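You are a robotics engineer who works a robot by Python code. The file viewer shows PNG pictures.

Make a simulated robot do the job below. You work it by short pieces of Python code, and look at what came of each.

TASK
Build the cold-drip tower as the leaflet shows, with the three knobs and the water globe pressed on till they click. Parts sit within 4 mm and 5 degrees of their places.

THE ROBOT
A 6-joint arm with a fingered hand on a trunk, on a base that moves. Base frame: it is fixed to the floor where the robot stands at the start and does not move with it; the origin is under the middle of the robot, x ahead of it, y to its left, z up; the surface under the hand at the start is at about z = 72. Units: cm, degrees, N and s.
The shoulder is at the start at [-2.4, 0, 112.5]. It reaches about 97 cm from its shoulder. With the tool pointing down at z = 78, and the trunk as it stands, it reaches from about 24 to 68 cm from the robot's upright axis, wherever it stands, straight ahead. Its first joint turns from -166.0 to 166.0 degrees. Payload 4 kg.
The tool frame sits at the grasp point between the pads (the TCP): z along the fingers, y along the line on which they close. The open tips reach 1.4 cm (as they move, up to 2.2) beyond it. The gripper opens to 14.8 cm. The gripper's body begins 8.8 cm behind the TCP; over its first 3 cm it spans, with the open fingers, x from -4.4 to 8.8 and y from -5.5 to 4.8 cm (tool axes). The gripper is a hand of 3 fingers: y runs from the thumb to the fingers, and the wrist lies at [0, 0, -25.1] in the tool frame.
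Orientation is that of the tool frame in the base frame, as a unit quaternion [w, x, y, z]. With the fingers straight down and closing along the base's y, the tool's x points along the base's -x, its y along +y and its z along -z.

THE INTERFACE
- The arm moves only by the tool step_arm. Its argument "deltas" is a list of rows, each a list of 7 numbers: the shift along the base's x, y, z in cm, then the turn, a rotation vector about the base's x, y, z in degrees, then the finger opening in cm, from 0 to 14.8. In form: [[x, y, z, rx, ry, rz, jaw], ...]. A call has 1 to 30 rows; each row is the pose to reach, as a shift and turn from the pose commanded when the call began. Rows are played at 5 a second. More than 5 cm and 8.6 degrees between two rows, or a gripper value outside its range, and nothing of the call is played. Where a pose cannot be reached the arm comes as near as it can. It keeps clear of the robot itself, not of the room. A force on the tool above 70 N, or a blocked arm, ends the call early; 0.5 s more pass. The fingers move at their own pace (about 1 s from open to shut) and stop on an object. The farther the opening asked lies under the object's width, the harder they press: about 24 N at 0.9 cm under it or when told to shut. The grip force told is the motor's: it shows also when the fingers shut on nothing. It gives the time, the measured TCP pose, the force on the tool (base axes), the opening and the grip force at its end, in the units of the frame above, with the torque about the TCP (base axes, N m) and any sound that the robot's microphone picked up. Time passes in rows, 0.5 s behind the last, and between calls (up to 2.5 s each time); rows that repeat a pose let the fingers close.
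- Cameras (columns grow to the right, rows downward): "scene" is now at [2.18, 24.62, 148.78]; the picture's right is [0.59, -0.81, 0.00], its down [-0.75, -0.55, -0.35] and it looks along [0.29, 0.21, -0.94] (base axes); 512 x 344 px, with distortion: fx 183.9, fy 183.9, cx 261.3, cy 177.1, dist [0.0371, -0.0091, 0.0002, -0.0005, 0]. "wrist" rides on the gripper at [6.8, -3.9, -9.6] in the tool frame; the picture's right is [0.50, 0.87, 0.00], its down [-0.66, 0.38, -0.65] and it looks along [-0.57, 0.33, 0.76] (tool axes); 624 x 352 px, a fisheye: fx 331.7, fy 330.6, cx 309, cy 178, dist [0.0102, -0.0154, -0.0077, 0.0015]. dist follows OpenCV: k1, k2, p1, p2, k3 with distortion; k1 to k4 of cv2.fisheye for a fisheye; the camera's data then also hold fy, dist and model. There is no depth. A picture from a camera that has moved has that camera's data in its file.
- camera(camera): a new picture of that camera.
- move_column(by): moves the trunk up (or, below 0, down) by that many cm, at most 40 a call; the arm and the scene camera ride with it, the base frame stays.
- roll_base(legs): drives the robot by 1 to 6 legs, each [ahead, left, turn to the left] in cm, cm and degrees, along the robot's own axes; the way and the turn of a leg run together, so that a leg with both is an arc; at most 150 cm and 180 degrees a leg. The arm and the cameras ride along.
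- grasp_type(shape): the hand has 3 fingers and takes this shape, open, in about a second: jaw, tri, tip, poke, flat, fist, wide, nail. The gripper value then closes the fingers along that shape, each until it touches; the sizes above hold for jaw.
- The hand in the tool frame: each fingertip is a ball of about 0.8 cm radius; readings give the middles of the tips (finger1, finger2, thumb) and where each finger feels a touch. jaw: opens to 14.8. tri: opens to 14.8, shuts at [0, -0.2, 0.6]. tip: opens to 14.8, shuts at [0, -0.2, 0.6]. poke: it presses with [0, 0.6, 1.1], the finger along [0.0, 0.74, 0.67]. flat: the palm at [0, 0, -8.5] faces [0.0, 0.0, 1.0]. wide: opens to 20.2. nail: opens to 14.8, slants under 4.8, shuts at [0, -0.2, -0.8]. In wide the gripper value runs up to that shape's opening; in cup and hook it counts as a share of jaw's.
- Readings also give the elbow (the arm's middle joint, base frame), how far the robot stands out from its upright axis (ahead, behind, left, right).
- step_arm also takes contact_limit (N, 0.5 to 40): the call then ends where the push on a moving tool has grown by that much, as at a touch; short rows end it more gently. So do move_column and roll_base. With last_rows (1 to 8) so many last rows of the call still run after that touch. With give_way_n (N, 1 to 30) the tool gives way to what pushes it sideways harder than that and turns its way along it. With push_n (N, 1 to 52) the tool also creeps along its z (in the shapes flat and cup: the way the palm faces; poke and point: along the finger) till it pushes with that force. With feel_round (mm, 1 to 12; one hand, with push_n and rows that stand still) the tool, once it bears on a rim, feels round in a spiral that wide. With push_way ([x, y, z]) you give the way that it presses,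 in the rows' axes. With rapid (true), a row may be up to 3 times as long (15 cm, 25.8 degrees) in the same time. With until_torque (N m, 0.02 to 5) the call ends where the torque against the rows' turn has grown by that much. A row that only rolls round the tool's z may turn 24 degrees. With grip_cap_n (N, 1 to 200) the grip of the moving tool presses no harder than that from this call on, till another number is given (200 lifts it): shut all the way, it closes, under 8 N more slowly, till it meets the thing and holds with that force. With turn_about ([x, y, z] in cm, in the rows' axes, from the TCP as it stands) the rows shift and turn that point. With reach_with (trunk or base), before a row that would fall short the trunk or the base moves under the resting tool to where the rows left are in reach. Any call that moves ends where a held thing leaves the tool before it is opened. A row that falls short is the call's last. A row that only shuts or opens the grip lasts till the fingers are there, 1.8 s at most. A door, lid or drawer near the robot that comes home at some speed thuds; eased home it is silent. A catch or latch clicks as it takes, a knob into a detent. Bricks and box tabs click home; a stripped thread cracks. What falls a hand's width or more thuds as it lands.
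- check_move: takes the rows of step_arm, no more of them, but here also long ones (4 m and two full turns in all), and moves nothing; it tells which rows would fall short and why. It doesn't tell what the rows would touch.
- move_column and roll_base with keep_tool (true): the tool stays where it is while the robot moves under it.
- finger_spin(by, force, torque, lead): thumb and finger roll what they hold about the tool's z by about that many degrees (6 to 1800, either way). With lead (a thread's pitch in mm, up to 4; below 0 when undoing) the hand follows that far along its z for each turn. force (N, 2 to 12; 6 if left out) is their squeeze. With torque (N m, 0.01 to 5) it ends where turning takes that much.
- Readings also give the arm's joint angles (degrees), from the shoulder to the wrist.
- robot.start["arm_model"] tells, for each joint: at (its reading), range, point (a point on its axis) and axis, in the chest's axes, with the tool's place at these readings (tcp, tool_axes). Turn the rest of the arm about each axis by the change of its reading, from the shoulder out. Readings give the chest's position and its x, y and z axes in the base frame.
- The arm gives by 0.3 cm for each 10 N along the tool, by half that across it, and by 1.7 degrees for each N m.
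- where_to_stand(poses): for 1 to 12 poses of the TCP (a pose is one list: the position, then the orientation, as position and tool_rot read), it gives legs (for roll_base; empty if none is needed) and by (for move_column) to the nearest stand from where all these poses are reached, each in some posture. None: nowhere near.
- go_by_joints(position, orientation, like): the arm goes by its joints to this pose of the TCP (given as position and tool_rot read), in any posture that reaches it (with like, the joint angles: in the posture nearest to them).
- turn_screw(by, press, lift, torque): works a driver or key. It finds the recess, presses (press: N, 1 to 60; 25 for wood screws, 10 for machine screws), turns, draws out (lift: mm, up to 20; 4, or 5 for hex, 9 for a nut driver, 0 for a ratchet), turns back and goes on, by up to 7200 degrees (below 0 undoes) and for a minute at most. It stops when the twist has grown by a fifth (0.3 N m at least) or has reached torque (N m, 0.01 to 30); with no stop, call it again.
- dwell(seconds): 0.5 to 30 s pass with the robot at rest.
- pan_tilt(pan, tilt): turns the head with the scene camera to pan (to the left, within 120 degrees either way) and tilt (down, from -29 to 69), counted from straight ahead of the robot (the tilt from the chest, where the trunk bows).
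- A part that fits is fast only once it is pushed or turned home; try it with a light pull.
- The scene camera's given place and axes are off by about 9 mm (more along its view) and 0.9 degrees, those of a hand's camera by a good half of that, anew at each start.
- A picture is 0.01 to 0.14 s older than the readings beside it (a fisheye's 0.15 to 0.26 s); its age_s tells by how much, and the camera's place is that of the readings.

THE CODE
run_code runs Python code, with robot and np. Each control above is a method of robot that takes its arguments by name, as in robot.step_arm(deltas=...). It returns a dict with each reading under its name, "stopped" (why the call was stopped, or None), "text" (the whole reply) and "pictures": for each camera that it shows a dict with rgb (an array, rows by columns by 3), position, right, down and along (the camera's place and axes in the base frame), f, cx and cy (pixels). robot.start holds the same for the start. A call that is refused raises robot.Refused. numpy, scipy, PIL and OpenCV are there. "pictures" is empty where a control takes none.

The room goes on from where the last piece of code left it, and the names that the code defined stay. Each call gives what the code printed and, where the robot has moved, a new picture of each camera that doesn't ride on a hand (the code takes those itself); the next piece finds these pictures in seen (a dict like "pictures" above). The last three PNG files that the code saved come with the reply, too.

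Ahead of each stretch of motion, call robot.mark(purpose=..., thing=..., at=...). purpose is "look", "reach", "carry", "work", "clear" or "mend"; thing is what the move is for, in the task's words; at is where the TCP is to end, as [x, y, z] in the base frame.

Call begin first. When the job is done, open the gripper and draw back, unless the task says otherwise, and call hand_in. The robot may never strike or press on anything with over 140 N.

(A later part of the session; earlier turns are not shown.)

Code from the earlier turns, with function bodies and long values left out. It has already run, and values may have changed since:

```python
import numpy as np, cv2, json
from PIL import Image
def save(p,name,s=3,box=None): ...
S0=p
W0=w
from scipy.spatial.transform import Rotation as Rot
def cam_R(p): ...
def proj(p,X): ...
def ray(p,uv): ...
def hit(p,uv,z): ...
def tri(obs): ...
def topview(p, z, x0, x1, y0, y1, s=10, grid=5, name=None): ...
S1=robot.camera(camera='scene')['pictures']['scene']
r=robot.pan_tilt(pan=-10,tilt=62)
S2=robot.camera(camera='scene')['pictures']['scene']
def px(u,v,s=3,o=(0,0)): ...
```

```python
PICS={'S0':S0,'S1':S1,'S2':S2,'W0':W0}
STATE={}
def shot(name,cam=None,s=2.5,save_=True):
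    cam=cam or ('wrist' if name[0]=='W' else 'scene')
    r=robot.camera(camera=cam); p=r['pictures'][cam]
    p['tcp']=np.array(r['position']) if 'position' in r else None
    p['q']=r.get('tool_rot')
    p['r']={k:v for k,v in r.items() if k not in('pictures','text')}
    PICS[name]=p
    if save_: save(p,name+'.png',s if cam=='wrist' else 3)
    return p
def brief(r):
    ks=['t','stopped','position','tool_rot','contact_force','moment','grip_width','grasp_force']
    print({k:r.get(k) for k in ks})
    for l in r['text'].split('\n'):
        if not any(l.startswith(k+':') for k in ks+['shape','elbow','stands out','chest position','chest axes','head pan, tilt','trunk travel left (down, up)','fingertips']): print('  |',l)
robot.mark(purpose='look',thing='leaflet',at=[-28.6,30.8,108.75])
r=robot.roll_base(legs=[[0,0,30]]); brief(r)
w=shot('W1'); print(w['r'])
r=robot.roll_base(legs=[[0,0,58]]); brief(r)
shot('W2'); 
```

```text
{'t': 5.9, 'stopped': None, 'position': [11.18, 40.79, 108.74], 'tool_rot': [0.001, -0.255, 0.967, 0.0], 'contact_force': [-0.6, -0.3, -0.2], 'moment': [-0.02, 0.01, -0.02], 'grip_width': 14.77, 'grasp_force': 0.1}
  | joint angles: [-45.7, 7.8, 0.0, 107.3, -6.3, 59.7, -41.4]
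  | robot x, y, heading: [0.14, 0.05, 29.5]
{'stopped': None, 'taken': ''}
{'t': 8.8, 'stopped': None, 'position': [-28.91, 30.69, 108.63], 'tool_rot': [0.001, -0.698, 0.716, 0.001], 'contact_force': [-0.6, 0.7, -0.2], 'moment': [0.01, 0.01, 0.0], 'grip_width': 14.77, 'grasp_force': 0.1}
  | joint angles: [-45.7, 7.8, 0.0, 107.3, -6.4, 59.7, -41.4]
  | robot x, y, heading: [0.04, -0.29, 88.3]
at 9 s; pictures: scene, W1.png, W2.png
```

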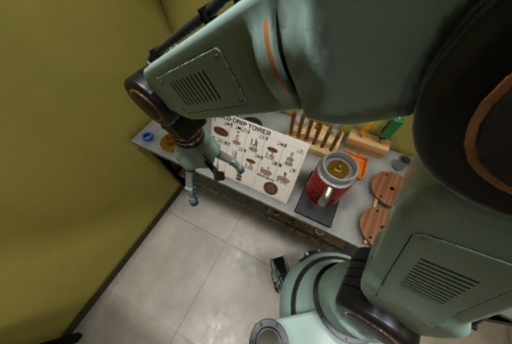

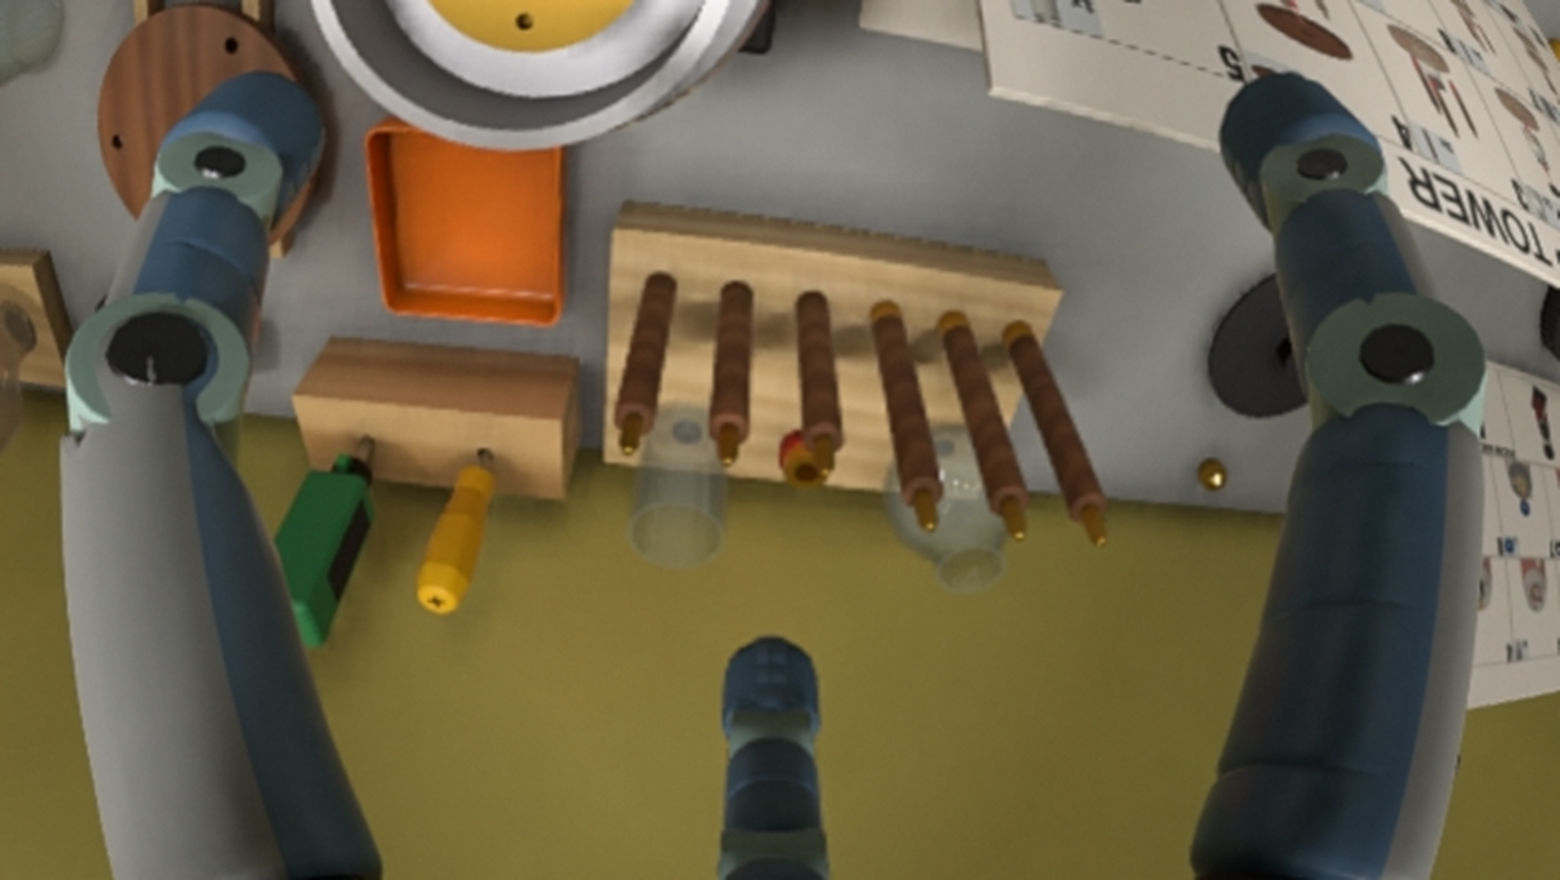

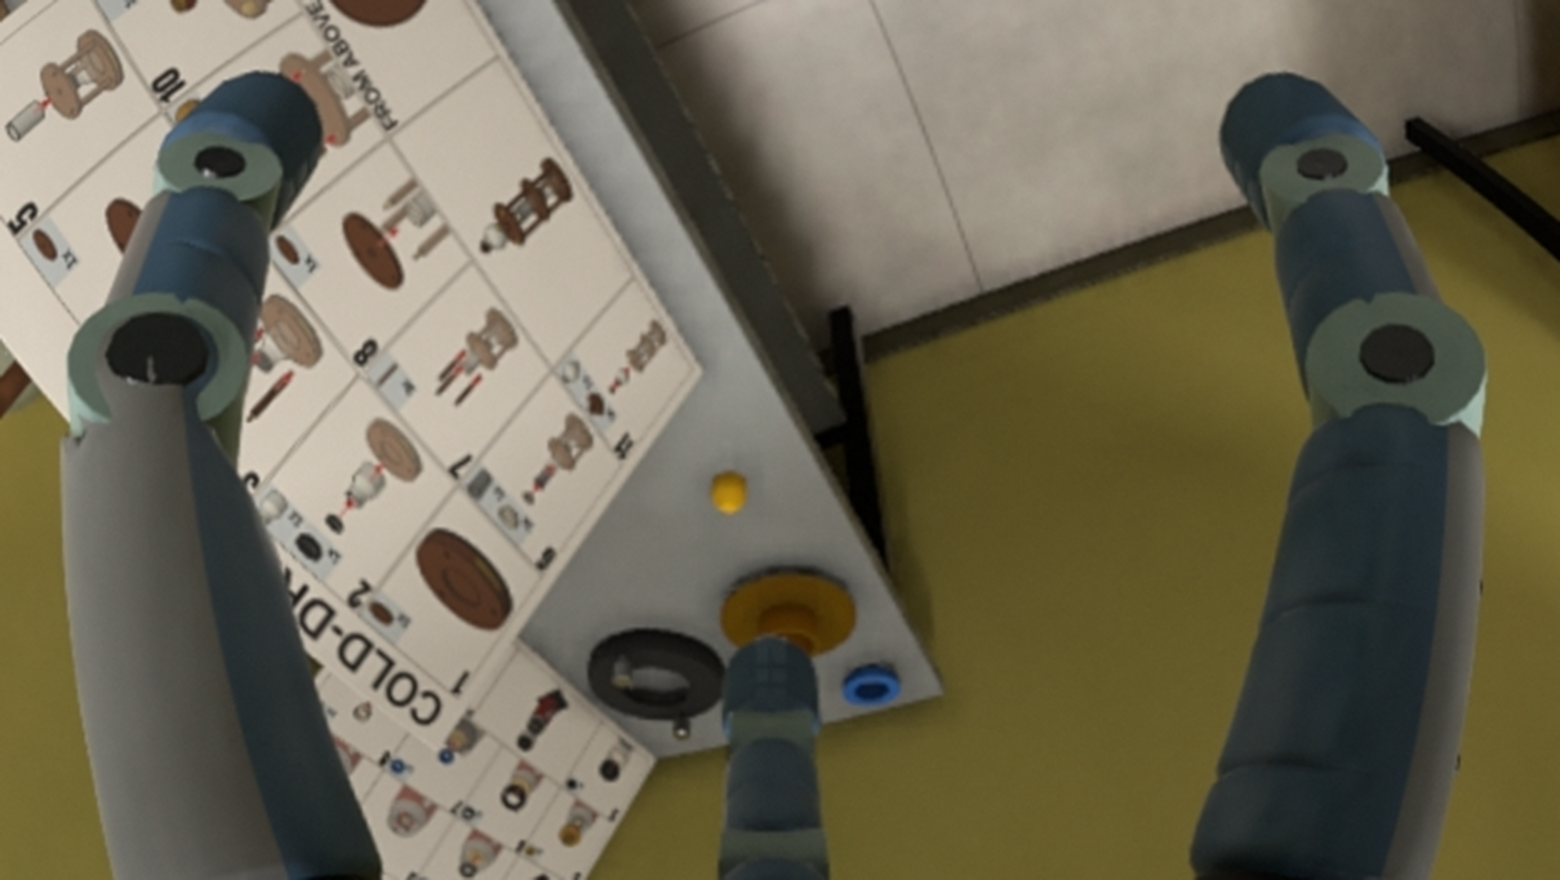

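```python
from scipy.spatial.transform import Slerp
LAST=r
def Rq(q): return Rot.from_quat([q[1],q[2],q[3],q[0]])
def qR(R): q=R.as_quat(); return [float(q[3]),float(q[0]),float(q[1]),float(q[2])]
def pose(): return np.array(LAST['position'],float),Rq(LAST['tool_rot'])
RDOWN=Rq([0,0,1,0])
def Rz(a): return Rot.from_euler('z',a,degrees=True)
def down(yaw): return Rz(yaw)*RDOWN       # camera looks toward yaw+30; thumb->fingers toward yaw+90
CAMP=np.array([6.8,-3.9,-9.6])
JAW=14.8
def shot(name,cam=None,s=2.5,save_=True):
    cam=cam or ('wrist' if name[0]=='W' else 'scene')
    p=robot.camera(camera=cam)['pictures'][cam]
    p['r']={k:v for k,v in LAST.items() if k not in('pictures','text')}
    PICS[name]=p
    if save_:
        if cam=='wrist': save(np.ascontiguousarray(p['rgb'][::-1,::-1]),name+'.png',s)
        else: save(p,name+'.png',3)
    return p
def wpx(u,v,s=2.5): # pixel in the turned, enlarged wrist picture -> raw
    return np.array([623-((u+0.5)/s-0.5),351-((v+0.5)/s-0.5)])
def plan(wps,vmax=4.0,wmax=7.0,rad=4.0,ease=True,start=None):
    # wps: list of (pos,Rot or None,jaw or None); corners are rounded
    p0,R0=start or pose()
    P=[p0];Rs=[R0];J=[JAW]
    for w in wps:
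        P.append(np.array(w[0],float)); Rs.append(w[1] if len(w)>1 and w[1] is not None else Rs[-1]); J.append(w[2] if len(w)>2 and w[2] is not None else J[-1])
    P=np.array(P)
    seg=[max(np.linalg.norm(P[i+1]-P[i])/vmax,np.degrees((Rs[i+1]*Rs[i].inv()).magnitude())/wmax,1e-3) for i in range(len(P)-1)]
    T=np.concatenate([[0],np.cumsum(seg)])
    sl=Slerp(T,Rot.concatenate(Rs))
    def lin(t): return np.array([np.interp(t,T,P[:,k]) for k in range(3)])
    def at(t):
        for i in range(1,len(P)-1):
            l0=np.linalg.norm(P[i]-P[i-1]);l1=np.linalg.norm(P[i+1]-P[i])
            if l0<1e-6 or l1<1e-6: continue
            a=min(rad/l0,0.45)*seg[i-1]; b=min(rad/l1,0.45)*seg[i]
            if T[i]-a<t<T[i]+b:
                s=(t-(T[i]-a))/(a+b); A=lin(T[i]-a);B=lin(T[i]+b)
                return (1-s)**2*A+2*s*(1-s)*P[i]+s*s*B
        return lin(t)
    tot=T[-1]
    if ease:
        n=int(np.ceil(tot))+2
        w=np.ones(n); w[0]=0.45; w[-1]=0.3
        if n>3: w[-2]=0.7; w[1]=0.85
        while w.sum()<tot: w=np.insert(w,len(w)//2,1.0)
        ts=np.cumsum(w)/w.sum()*tot
    else:
        n=max(1,int(np.ceil(tot-1e-6))); ts=np.arange(1,n+1)/n*tot
    ts=np.minimum(ts,tot)
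    return [(at(t),sl(t),float(np.interp(t,T,J))) for t in ts]
def torows(ps,start=None):
    p0,R0=start or pose()
    return [[*map(float,p-p0),*map(float,np.degrees((R*R0.inv()).as_rotvec())),j] for p,R,j in ps]
def step(rows,quiet=False,**kw):
    global LAST,JAW
    r=robot.step_arm(deltas=[[float(x) for x in row] for row in rows],**kw); LAST=r; JAW=float(rows[-1][6])
    if not quiet: brief(r)
    return r
def go(wps,vmax=4.0,wmax=7.0,rad=4.0,ease=True,check=False,quiet=False,**kw):
    ps=plan(wps,vmax,wmax,rad,ease)
    if check:
        rows=torows(ps); rows=rows[::max(1,int(np.ceil(len(rows)/29)))]+[rows[-1]]
        c=robot.check_move(deltas=rows); print(c['text']); return c
    while ps:
        n=len(ps) if len(ps)<=30 else min(30,(len(ps)+1)//2)
        r=step(torows(ps[:n]),quiet=quiet or len(ps)>n,**kw); ps=ps[n:]
        if r['stopped']: print('STOPPED',r['stopped']); break
    return r
# table frame
TH=52.8; NV=np.array([np.cos(np.radians(TH)),np.sin(np.radians(TH)),0]); TV=np.array([NV[1],-NV[0],0]); EZ=np.array([0,0,1.])
def uv(p): p=np.array(p); return np.round([p@TV,p@NV,p[2]],2)
def xy(u,v,z): return u*TV+v*NV+z*EZ
BR=np.array([-3.07,30.16,72]);BL=np.array([-35.22,54.99,72]);TRr=np.array([6,42,97.2])
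print(uv(BR),uv(BL),uv(TRr))
Rl=Rot.from_rotvec(np.radians(16)*TV)*down(TH-30)
print(Rl.apply([-0.57,0.33,0.76]))
cam1=xy(-33,7.5,98.5); tcp1=cam1-Rl.apply(CAMP)
print(tcp1,[uv(tcp1+Rl.apply(f)) for f in LAST['fingertips']])
go([(tcp1,Rl)],check=True)
cam2=xy(-49,7.5,98.5); tcp2=cam2-Rl.apply(CAMP)
go([(tcp2,Rl)],check=True);
```

```text
[-20.68  22.17  72.  ] [-61.3   22.51  72.  ] [-20.61  37.08  97.2 ]
[ 0.50880996  0.67163634 -0.54901462]
[-15.57739203  34.02194905  91.43260144] [array([-40.09,  13.91,  89.69]), array([-32.97,  25.71,  93.09]), array([-25.88,  13.93,  89.73])]
every row is in reach
fingertips at the last pose, as now bent (base frame): [[-23.7, 35.3, 89.9], [-10.8, 40.4, 93.2], [-12.4, 26.7, 89.8]]
every row is in reach
fingertips at the last pose, as now bent (base frame): [[-36.4, 45.0, 89.9], [-23.6, 50.1, 93.2], [-25.1, 36.4, 89.8]]
at 9 s; pictures: scene
```

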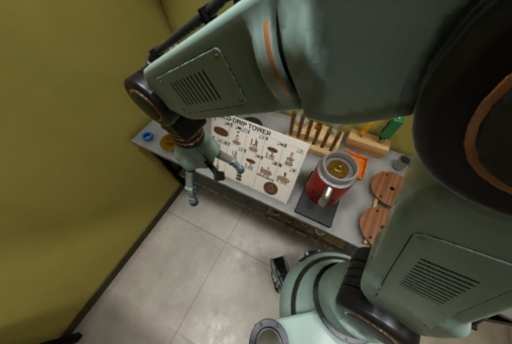

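```python
robot.mark(purpose='look',thing='leaflet',at=list(map(float,tcp2)))
go([(tcp2,Rl)]); shot('W3')
robot.mark(purpose='look',thing='leaflet',at=list(map(float,tcp1)))
go([(tcp1,Rl)]); shot('W4');
```

```text
{'t': 11.5, 'stopped': None, 'position': [-28.39, 43.64, 91.54], 'tool_rot': [0.102, -0.195, 0.971, 0.093], 'contact_force': [-0.5, 0.5, 0.2], 'moment': [-0.01, -0.01, -0.01], 'grip_width': 14.77, 'grasp_force': 0.0}
  | joint angles: [-40.7, 33.2, 0.0, 100.2, -31.8, 41.1, 40.3]
  | joints allow a turn about the tool's z of: [130.0, -210.0]
  | robot x, y, heading: [0.04, -0.29, 88.2]
{'t': 13.3, 'stopped': None, 'position': [-15.7, 34.03, 91.43], 'tool_rot': [0.102, -0.197, 0.971, 0.09], 'contact_force': [-0.3, -0.2, 0.1], 'moment': [-0.02, -0.04, 0.01], 'grip_width': 14.77, 'grasp_force': 0.0}
  | joint angles: [-34.6, 17.6, 0.0, 130.9, -45.9, 27.1, 51.2]
  | joints allow a turn about the tool's z of: [120.0, -220.0]
  | robot x, y, heading: [0.04, -0.29, 88.2]
at 13 s; pictures: scene, W3.png, W4.png
```

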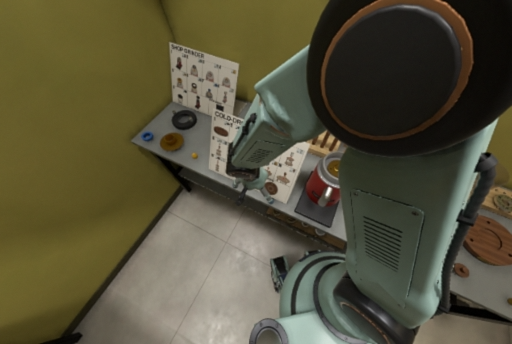

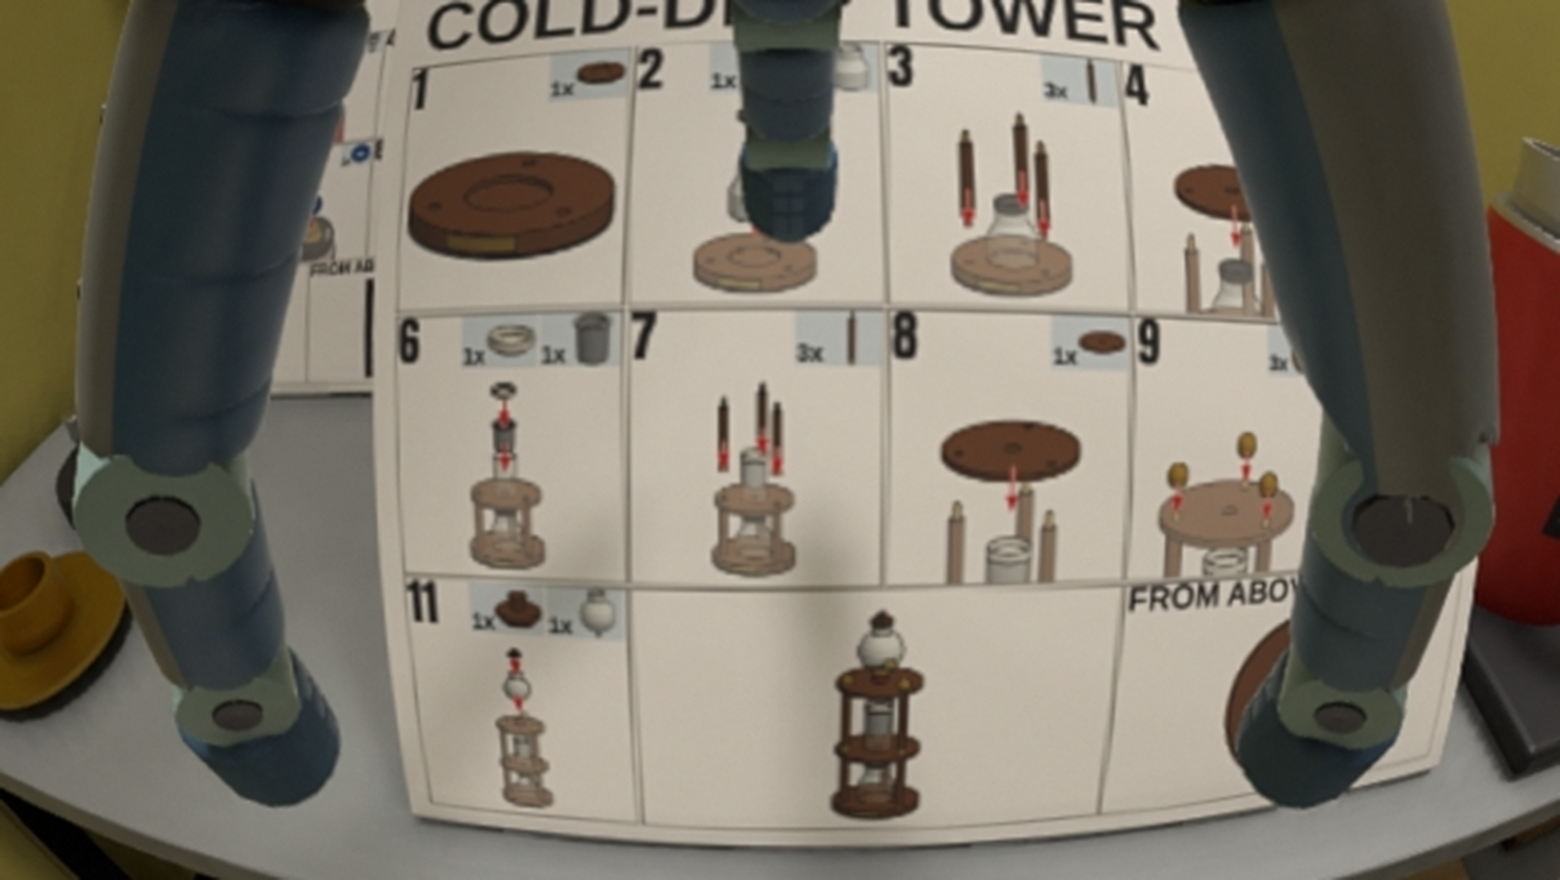

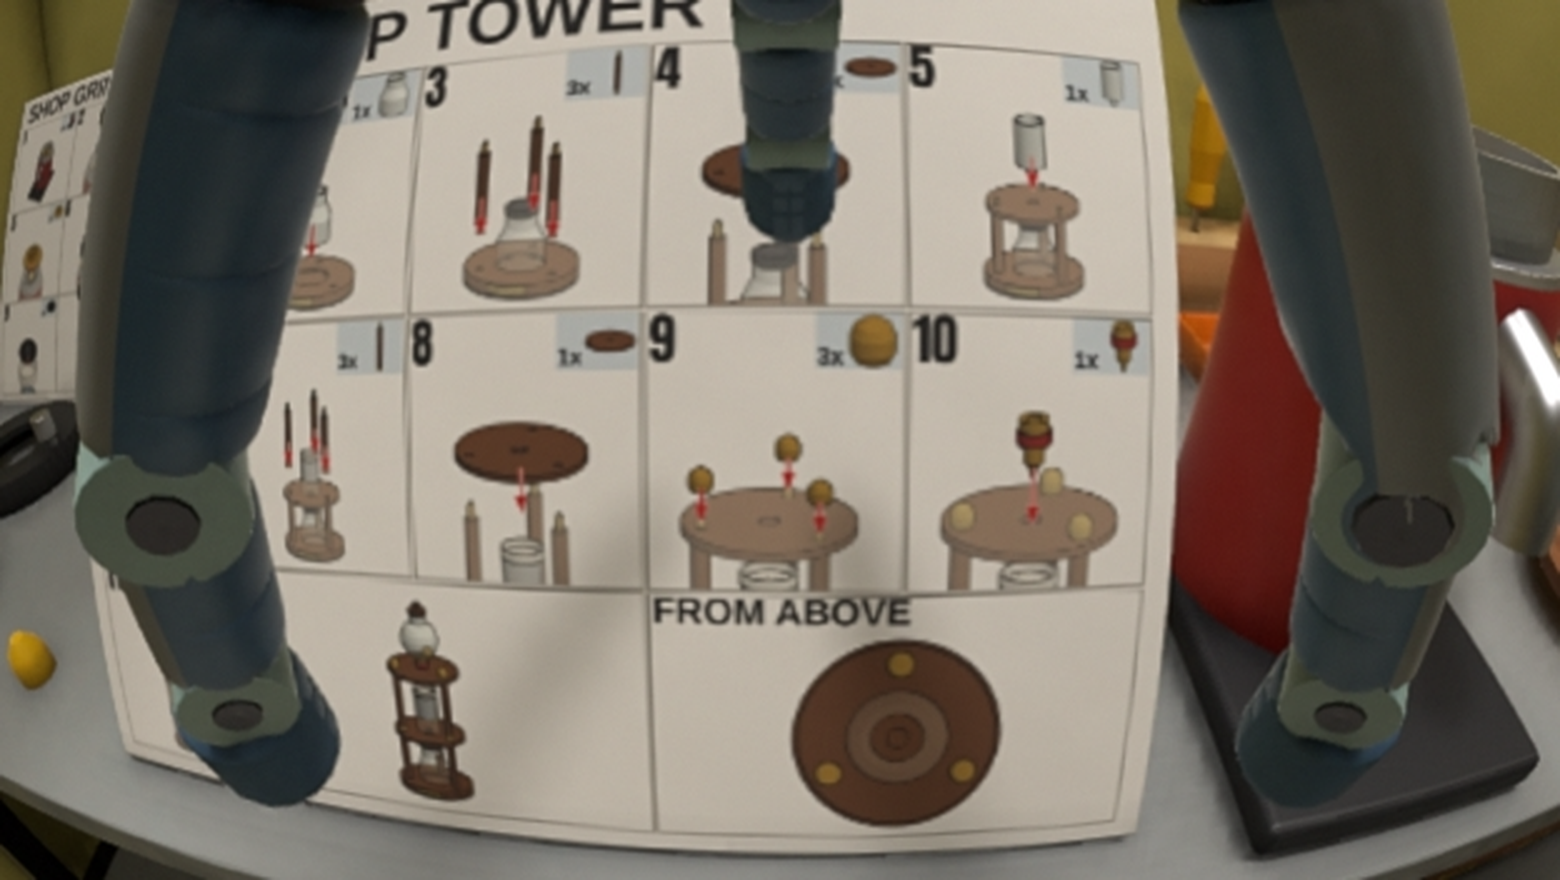

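```python
def crop(name,box,s=8,out=None,ret=False,gamma=1.0):
    # box in the coordinates of the saved (turned, enlarged) picture
    p=PICS[name]; k=2.5 if name[0]=='W' else 3
    im=p['rgb'][::-1,::-1] if name[0]=='W' else p['rgb']
    b=[int(round(x/k)) for x in box]; im=np.ascontiguousarray(im[b[1]:b[3],b[0]:b[2]])
    if gamma!=1: im=(255*(im/255.)**gamma).astype(np.uint8)
    im=cv2.resize(im,None,fx=s,fy=s,interpolation=cv2.INTER_CUBIC)
    if out: Image.fromarray(im).save(out)
    return im
def tile(ims,out,cols=None):
    cols=cols or len(ims); H=max(i.shape[0] for i in ims);W=max(i.shape[1] for i in ims)
    rows=(len(ims)+cols-1)//cols; T=np.zeros((H*rows,W*cols,3),np.uint8)
    for k,i in enumerate(ims): T[(k//cols)*H:(k//cols)*H+i.shape[0],(k%cols)*W:(k%cols)*W+i.shape[1]]=i
    Image.fromarray(T).save(out)
tile([crop('W3',(890,40,1140,310),7),crop('W3',(630,310,880,580),7),crop('W4',(410,40,660,310),7),crop('W3',(400,310,650,580),7)],'a.png',2)
tile([crop('W3',(400,570,650,840),7),crop('W3',(760,570,1010,840),7),crop('W4',(900,310,1150,580),7),crop('W4',(900,40,1150,310),7)],'b.png',2)
tile([np.ascontiguousarray(np.rot90(cv2.resize(PICS['W2']['rgb'][150:250,90:190],None,fx=7,fy=7,interpolation=cv2.INTER_CUBIC),2)),np.ascontiguousarray(np.rot90(cv2.resize(PICS['W2']['rgb'][252:352,120:270],None,fx=7,fy=7,interpolation=cv2.INTER_CUBIC),2))],'c.png')
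```

```text
at 13 s; pictures: a.png, b.png
```

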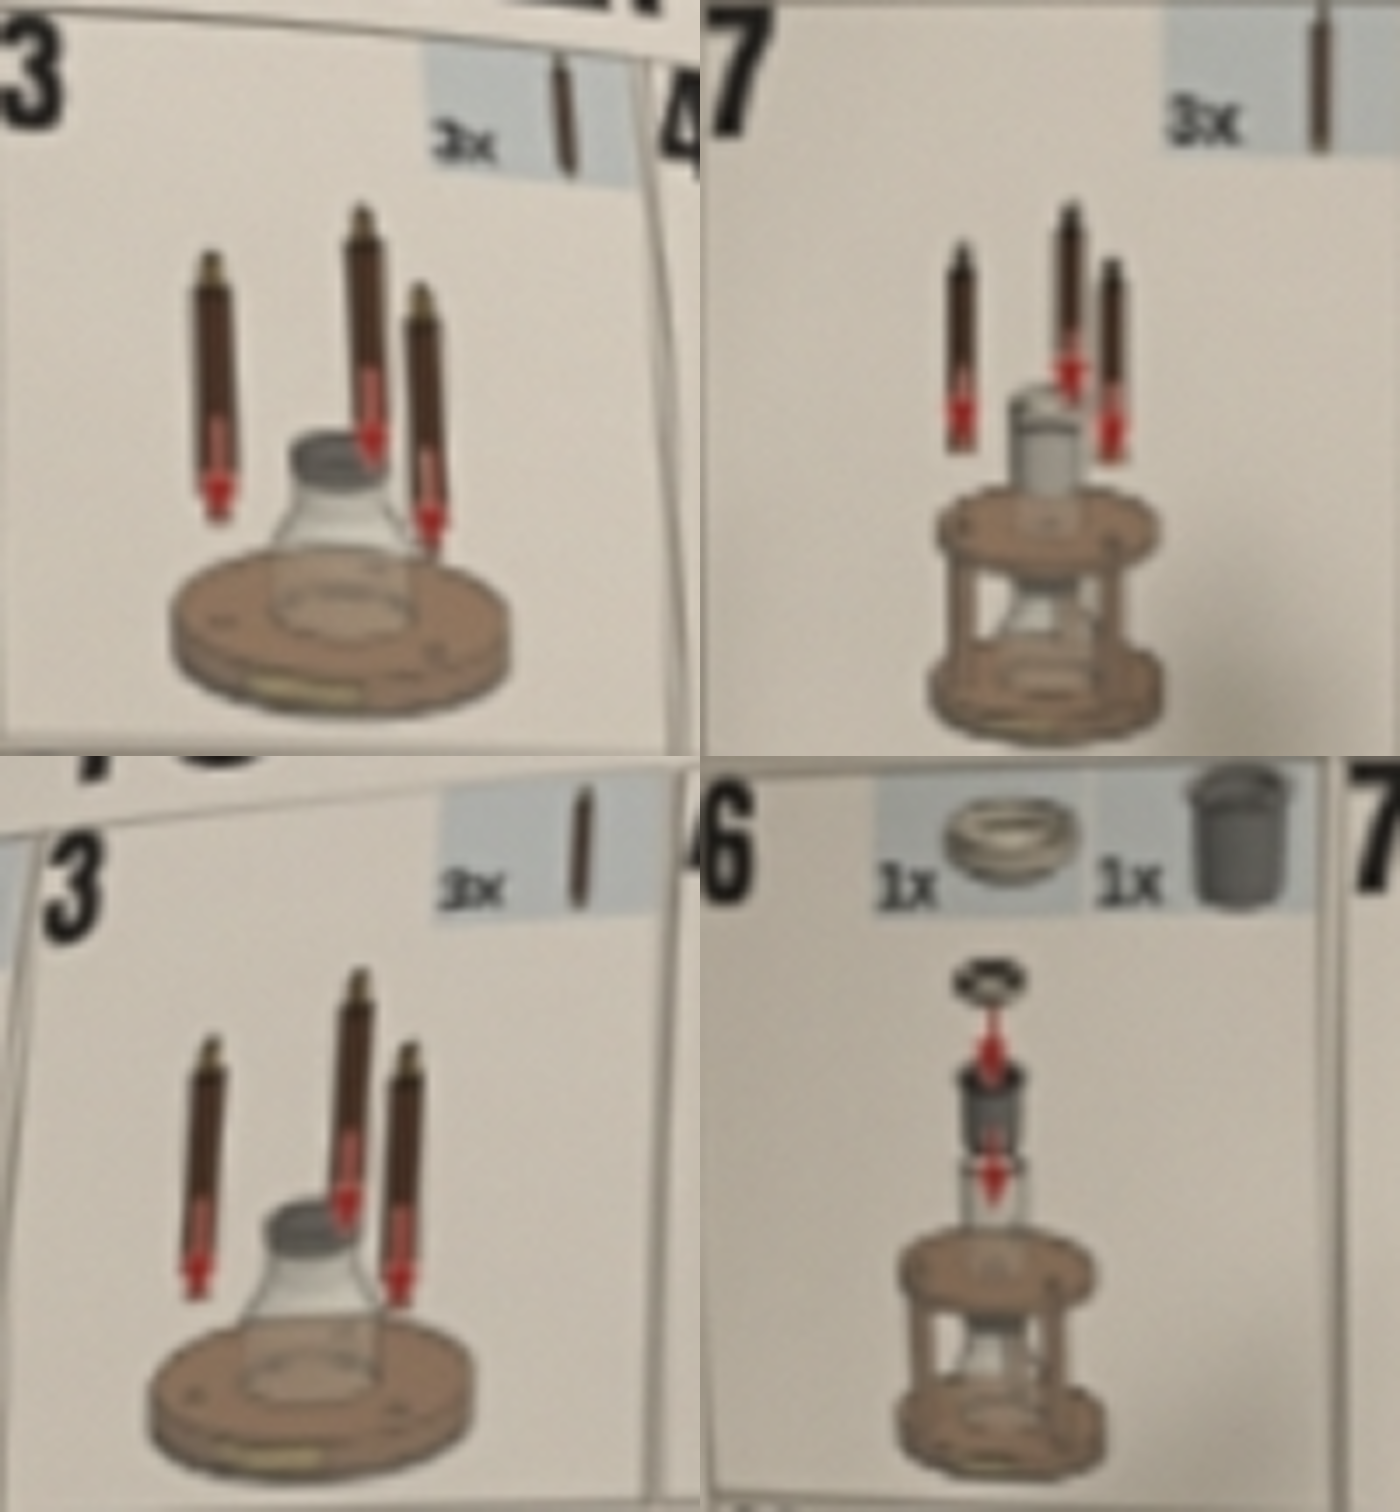

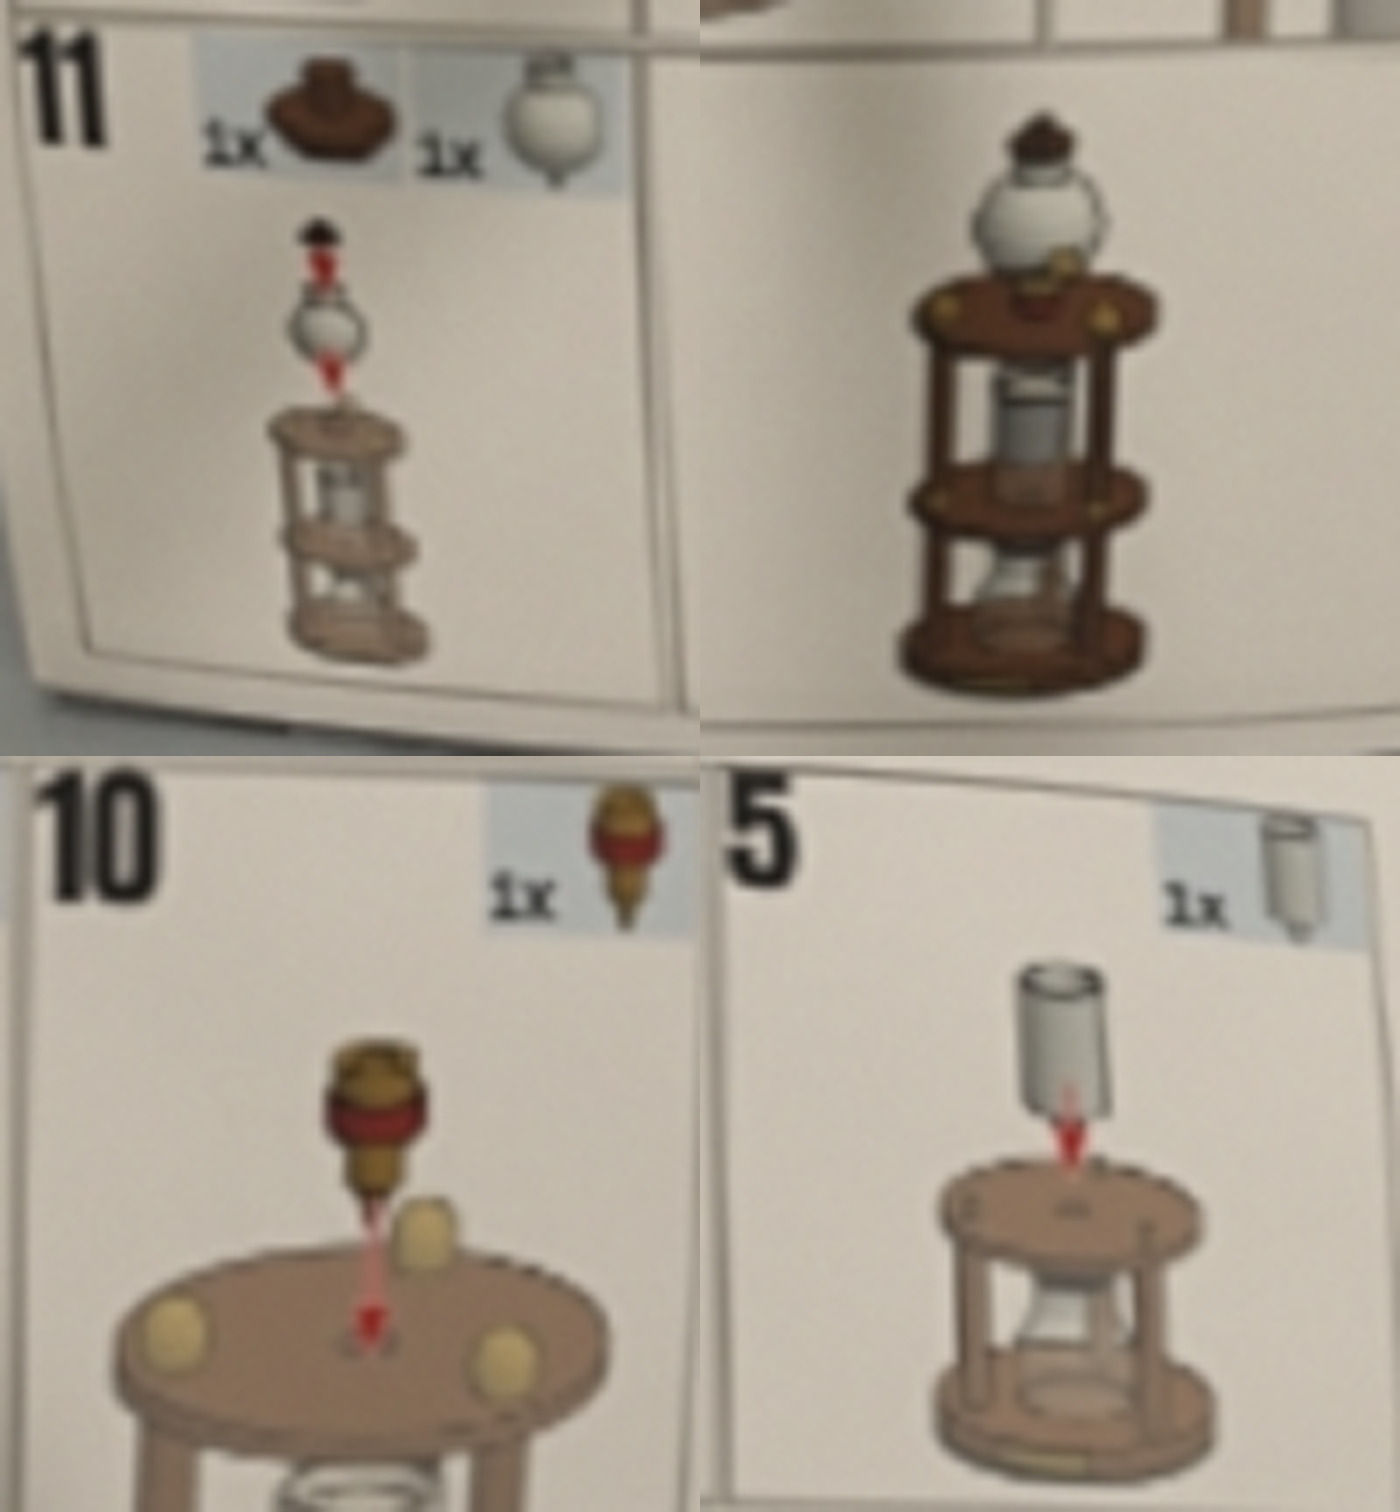

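View /workdir/runs/start0/c.png

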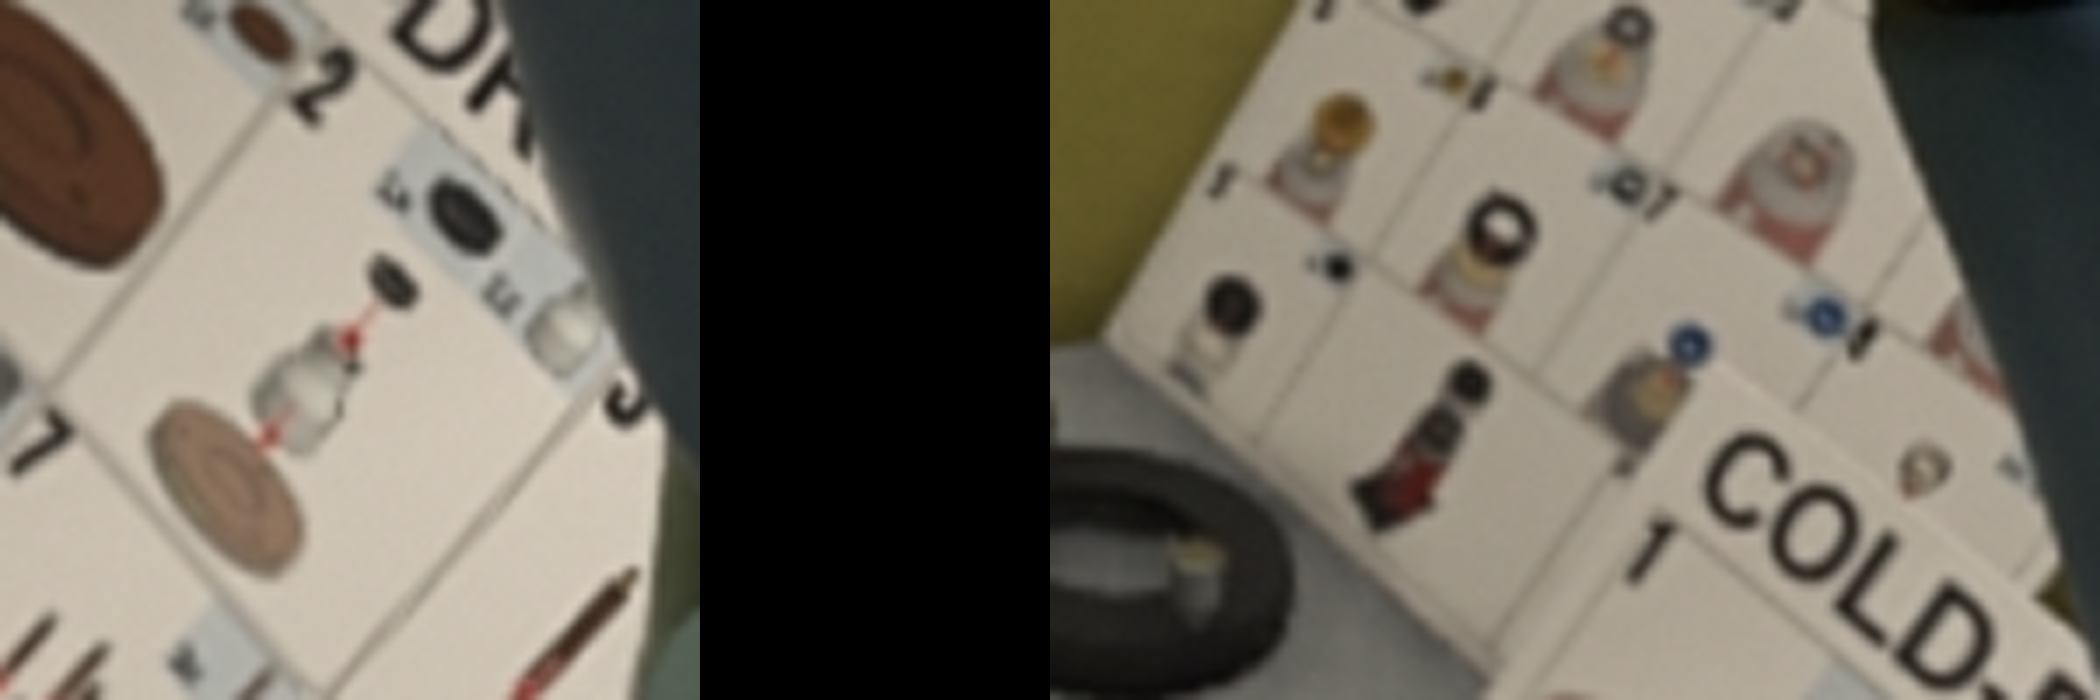

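```python
W1=PICS['W1']
def T(obs): 
    X,e=tri(obs); return uv(X),np.round(np.abs(e).max(),1)
rodsS0=[(531,474),(568,464),(607,456),(648,458),(685,451),(722,441)]
rodsW1=[(1102,544),(1019,538),(929,528),(825,474),(729,462),(629,452)]
for a,b in zip(rodsS0,rodsW1): print('rod tip',T([(S0,px(*a)),(W1,px(*b,2.5))]))
print('valve top',T([(S0,px(645,435)),(W1,px(806,470,2.5))]))
print('cyl top',T([(S0,px(690,399)),(W1,px(678,535,2.5)),(W0,px(1268,378,2.5))]))
print('globe top',T([(W0,px(1508,302,2.5)),(W1,px(970,568,2.5)),(S2,px(272,808))]))
print('knob2',T([(S0,px(424,502)),(W1,px(1212,474,2.5))]))
for n,q,z in [('funnel',(545,437),73),('basket top',(680,428),78),('basket bot',(685,378),72),('plate far',(593,192),75),('sieve',(202,32),73),('lid',(108,100),73)]: print(n,uv(hit(W0,px(*q,2.5),z)))
for n,q,z in [('base',(1181,463),74.5),('flask',(1075,520),72),('plate near',(990,616),75),('plate far',(941,489),75),('sieve',(1113,592),73),('lid',(1179,581),73),('knob1',(1294,571),73),('knob3',(298,857),73)]: print(n,uv(hit(S0,px(*q),z)))
def ws(ps):
    r=robot.where_to_stand(poses=[[*map(float,p),*qR(R)] for p,R in ps]); print(r['text'])
Rd=down(TH-30)
ws([(xy(54,42,78),Rd),(xy(60,45,88),Rd),(xy(54,42,120),Rd),(xy(-10,57,86),Rd),(xy(-20,57,86),Rd),(xy(-34,57,88),Rd),(xy(-34,57,100),Rd),(xy(-30,66,84),Rd),(xy(19,28,74),Rd)])
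```

```text
rod tip (array([-30.79,  53.21,  97.39]), np.float64(0.3))
rod tip (array([-27.08,  53.29,  97.32]), np.float64(1.0))
rod tip (array([-23.13,  52.87,  97.58]), np.float64(2.4))
rod tip (array([-19.45,  53.38,  94.45]), np.float64(2.1))
rod tip (array([-15.49,  53.21,  94.34]), np.float64(3.6))
rod tip (array([-11.27,  54.27,  92.92]), np.float64(4.3))
valve top (array([-20.57,  64.26,  82.3 ]), np.float64(2.0))
cyl top (array([-13.25,  66.07,  86.19]), np.float64(3.0))
globe top (array([-29.49,  64.35,  88.46]), np.float64(3.4))
knob2 (array([-52.41,  65.85,  77.06]), np.float64(0.2))
funnel [33.14 63.64 73.  ]
basket top [21.19 63.26 78.  ]
basket bot [21.55 63.59 72.  ]
plate far [19.34 47.73 75.  ]
sieve [37.34 26.06 73.  ]
lid [47.61 24.63 73.  ]
base [54.54 41.65 74.5 ]
flask [37.12 38.37 72.  ]
plate near [17.87 28.32 75.  ]
plate far [18.8  47.71 75.  ]
sieve [36.42 26.84 73.  ]
lid [45.89 25.7  73.  ]
knob1 [61.71 22.55 73.  ]
knob3 [-71.21  25.81  73.  ]
legs: None
by: None
at 13 s; pictures: scene
```

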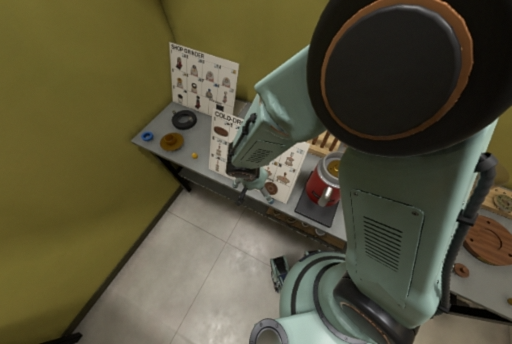

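```python
def ws(ps):
    r=robot.where_to_stand(poses=[[*map(float,p),*qR(R)] for p,R in ps]); 
    x,y,h=LAST['robot x, y, heading']
    if r['legs'] is None: print('none'); return r
    for a,l,t in r['legs']:
        hh=np.radians(h); x+=a*np.cos(hh)-l*np.sin(hh); y+=a*np.sin(hh)+l*np.cos(hh); h+=t
    print(r['legs'],r['by'],'->',uv([x,y,0])[:2],round(h,1)); return r
tow=[(xy(54,42,78),Rd),(xy(60,45,88),Rd),(xy(60,45,106),Rd)]
ws(tow+[(xy(-11,55,86),Rd),(xy(-19,55,96),Rd),(xy(19,28,74),Rd)])
ws(tow+[(xy(-11,55,86),Rd),(xy(-31,55,98),Rd),(xy(19,28,74),Rd)])
ws(tow+[(xy(-11,55,86),Rd),(xy(-31,55,98),Rd),(xy(-13,66,84),Rd),(xy(-21,65,90),Rd),(xy(19,28,74),Rd)])
ws(tow+[(xy(-30,65,84),Rd),(xy(-31,55,98),Rd)])
ws(tow+[(xy(54,42,120),Rd),(xy(-31,55,98),Rd)])
# reach straight ahead from here
p0,R0=pose(); h=LAST['robot x, y, heading'][2]
for z in (75,88,105,120):
  for d in (68,71,74,78):
    P=np.array([d*np.cos(np.radians(h)),d*np.sin(np.radians(h)),z])
    c=robot.check_move(deltas=torows([(P,down(h-30),14.8)])); print(z,d,c['text'].split('\nfingertips')[0].replace('\n',' | '))
```

```text
[[-7.5, -15.0, 0.0]] 0.0 -> [16.78  2.37] 88.2
none
none
none
[[0.0, -15.0, 0.0], [0.0, 0.0, -15.0]] 0.0 -> [12.43  8.48] 73.2
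75 68 every row is in reach
75 71 would fall short: row 1 (row 1: the arm is stretched; short by 2.0 cm and 2.0 degrees; no clear posture reaches the last pose from here; it does with the base 10.0 cm ahead and 0.0 to the left; it does with the tool turned by [29.0, 7.0, 0.0] degrees about the base axes; with reach_with the robot looks for a place from which the rows are in reach)
75 74 would fall short: row 1 (row 1: the arm is stretched; short by 4.9 cm and 4.0 degrees; no clear posture reaches the last pose from here; it does with the base 20.0 cm ahead and 0.0 to the left; it does with the tool turned by [29.0, 7.0, 0.0] degrees about the base axes; with reach_with the robot looks for a place from which the rows are in reach)
75 78 would fall short: row 1 (row 1: the arm is stretched; short by 8.6 cm and 6.0 degrees; no clear posture reaches the last pose from here; it does with the base 20.0 cm ahead and 0.0 to the left; with reach_with the robot looks for a place from which the rows are in reach)
88 68 every row is in reach
88 71 would fall short: row 1 (row 1: the arm is stretched; short by 0.9 cm and 1.0 degrees; no clear posture reaches the last pose from here; it does with the base 10.0 cm ahead and 0.0 to the left; it does with the tool turned by [15.0, 3.0, 0.0] degrees about the base axes; with reach_with the robot looks for a place from which the rows are in reach)
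88 74 would fall short: row 1 (row 1: the arm is stretched; short by 3.7 cm and 3.0 degrees; no clear posture reaches the last pose from here; it does with the base 10.0 cm ahead and 0.0 to the left; it does with the tool turned by [29.0, 7.0, 0.0] degrees about the base axes; with reach_with the robot looks for a place from which the rows are in reach)
88 78 would fall short: row 1 (row 1: the arm is stretched; short by 7.5 cm and 6.0 degrees; no clear posture reaches the last pose from here; it does with the base 20.0 cm ahead and 0.0 to the left; with reach_with the robot looks for a place from which the rows are in reach)
105 68 every row is in reach
105 71 would fall short: row 1 (row 1: the arm is stretched; short by 2.9 cm and 3.0 degrees; no clear posture reaches the last pose from here; it does with the base 10.0 cm ahead and 0.0 to the left; it does with the tool turned by [29.0, 7.0, 0.0] degrees about the base axes; with reach_with the robot looks for a place from which the rows are in reach)
105 74 would fall short: row 1 (row 1: the arm is stretched; short by 5.6 cm and 5.0 degrees; no clear posture reaches the last pose from here; it does with the base 20.0 cm ahead and 0.0 to the left; it does with the tool turned by [29.0, 7.0, 0.0] degrees about the base axes; with reach_with the robot looks for a place from which the rows are in reach)
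105 78 would fall short: row 1 (row 1: the arm is stretched; short by 9.3 cm and 7.0 degrees; no clear posture reaches the last pose from here; it does with the base 20.0 cm ahead and 0.0 to the left; with reach_with the robot looks for a place from which the rows are in reach)
120 68 would fall short: row 1 (row 1: the arm is stretched; short by 5.0 cm and 4.0 degrees; no clear posture reaches the last pose from here; it does with the base 20.0 cm ahead and 0.0 to the left; it does with the tool turned by [29.0, 7.0, 0.0] degrees about the base axes; with reach_with the robot looks for a place from which the rows are in reach)
120 71 would fall short: row 1 (row 1: the arm is stretched; short by 7.6 cm and 5.0 degrees; no clear posture reaches the last pose from here; it does with the base 20.0 cm ahead and 0.0 to the left; with reach_with the robot looks for a place from which the rows are in reach)
120 74 would fall short: row 1 (row 1: the arm is stretched; short by 10.3 cm and 8.0 degrees; no clear posture reaches the last pose from here; it does with the base 20.0 cm ahead and 0.0 to the left; with reach_with the robot looks for a place from which the rows are in reach)
120 78 would fall short: row 1 (row 1: the arm is stretched; short by 13.9 cm and 9.0 degrees; no clear posture reaches the last pose from here; it does with the base 30.0 cm ahead and 0.0 to the left; with reach_with the robot looks for a place from which the rows are in reach)
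at 13 s; pictures: scene
```

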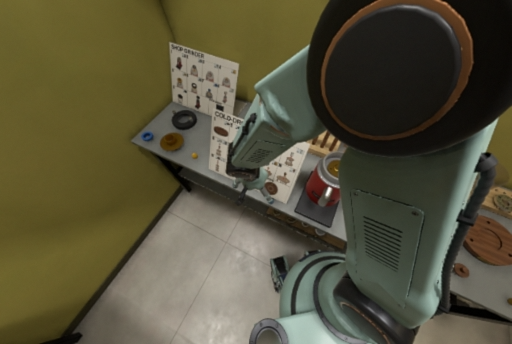

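```python
print(LAST['text'])
def overlay(p,polys,name=None,s=3,box=None,flip=None):
    flip=(p['model']=='fisheye') if flip is None else flip
    im=p['rgb'][::-1,::-1] if flip else p['rgb']
    H,W=im.shape[:2]
    im=cv2.resize(np.ascontiguousarray(im),None,fx=s,fy=s,interpolation=cv2.INTER_CUBIC)
    for P,col in polys:
        q=proj(p,P)
        if flip: q=np.array([W-1,H-1])-q
        q=(q+0.5)*s-0.5
        if len(q)==1: cv2.drawMarker(im,tuple(int(round(x)) for x in q[0]),col,cv2.MARKER_CROSS,12,1)
        else: cv2.polylines(im,[np.round(q*16).astype(np.int32)],False,col,1,cv2.LINE_AA,4)
    if box: im=im[int(box[1]*s/2.5):int(box[3]*s/2.5),int(box[0]*s/2.5):int(box[2]*s/2.5)] if flip else im[int(box[1]*s/3):int(box[3]*s/3),int(box[0]*s/3):int(box[2]*s/3)]
    if name: Image.fromarray(im).save(name)
    return im
def circ(c,r,n=72): a=np.linspace(0,2*np.pi,n); return np.array(c,float)+r*np.stack([np.cos(a),np.sin(a),0*a],1)
S3=shot('S3',save_=False)
overlay(S3,[(circ([0,0,10],26),(255,0,0)),(circ([0,0,72],10),(0,255,255)),(circ([0,0,72],18),(0,255,0))],'a.png');
```

```text
t: 13.3
position: [-15.7, 34.03, 91.43]
tool_rot: [0.102, -0.197, 0.971, 0.09]
contact_force: [-0.3, -0.2, 0.1]
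moment: [-0.02, -0.04, 0.01]
grip_width: 14.77
grasp_force: 0.0
shape: jaw
fingertips: [[7.11, 4.11, 0.64], [-7.08, 4.08, 0.62], [-0.02, -8.18, 0.6]]
joint angles: [-34.6, 17.6, 0.0, 130.9, -45.9, 27.1, 51.2]
elbow: [-7.91, 14.51, 144.98]
joints allow a turn about the tool's z of: [120.0, -220.0]
trunk travel left (down, up): [-27.5, 4.2]
robot x, y, heading: [0.04, -0.29, 88.2]
stands out: [41.4, 27.8, 34.4, 26.0]
chest position: [-0.15, -5.41, 112.91]
chest axes: [[0.027, 0.9909, -0.1322], [-0.9996, 0.0272, 0.0], [0.0036, 0.1321, 0.9912]]
head pan, tilt: [-10.1, 62.1]
at 13 s; pictures: a.png
```

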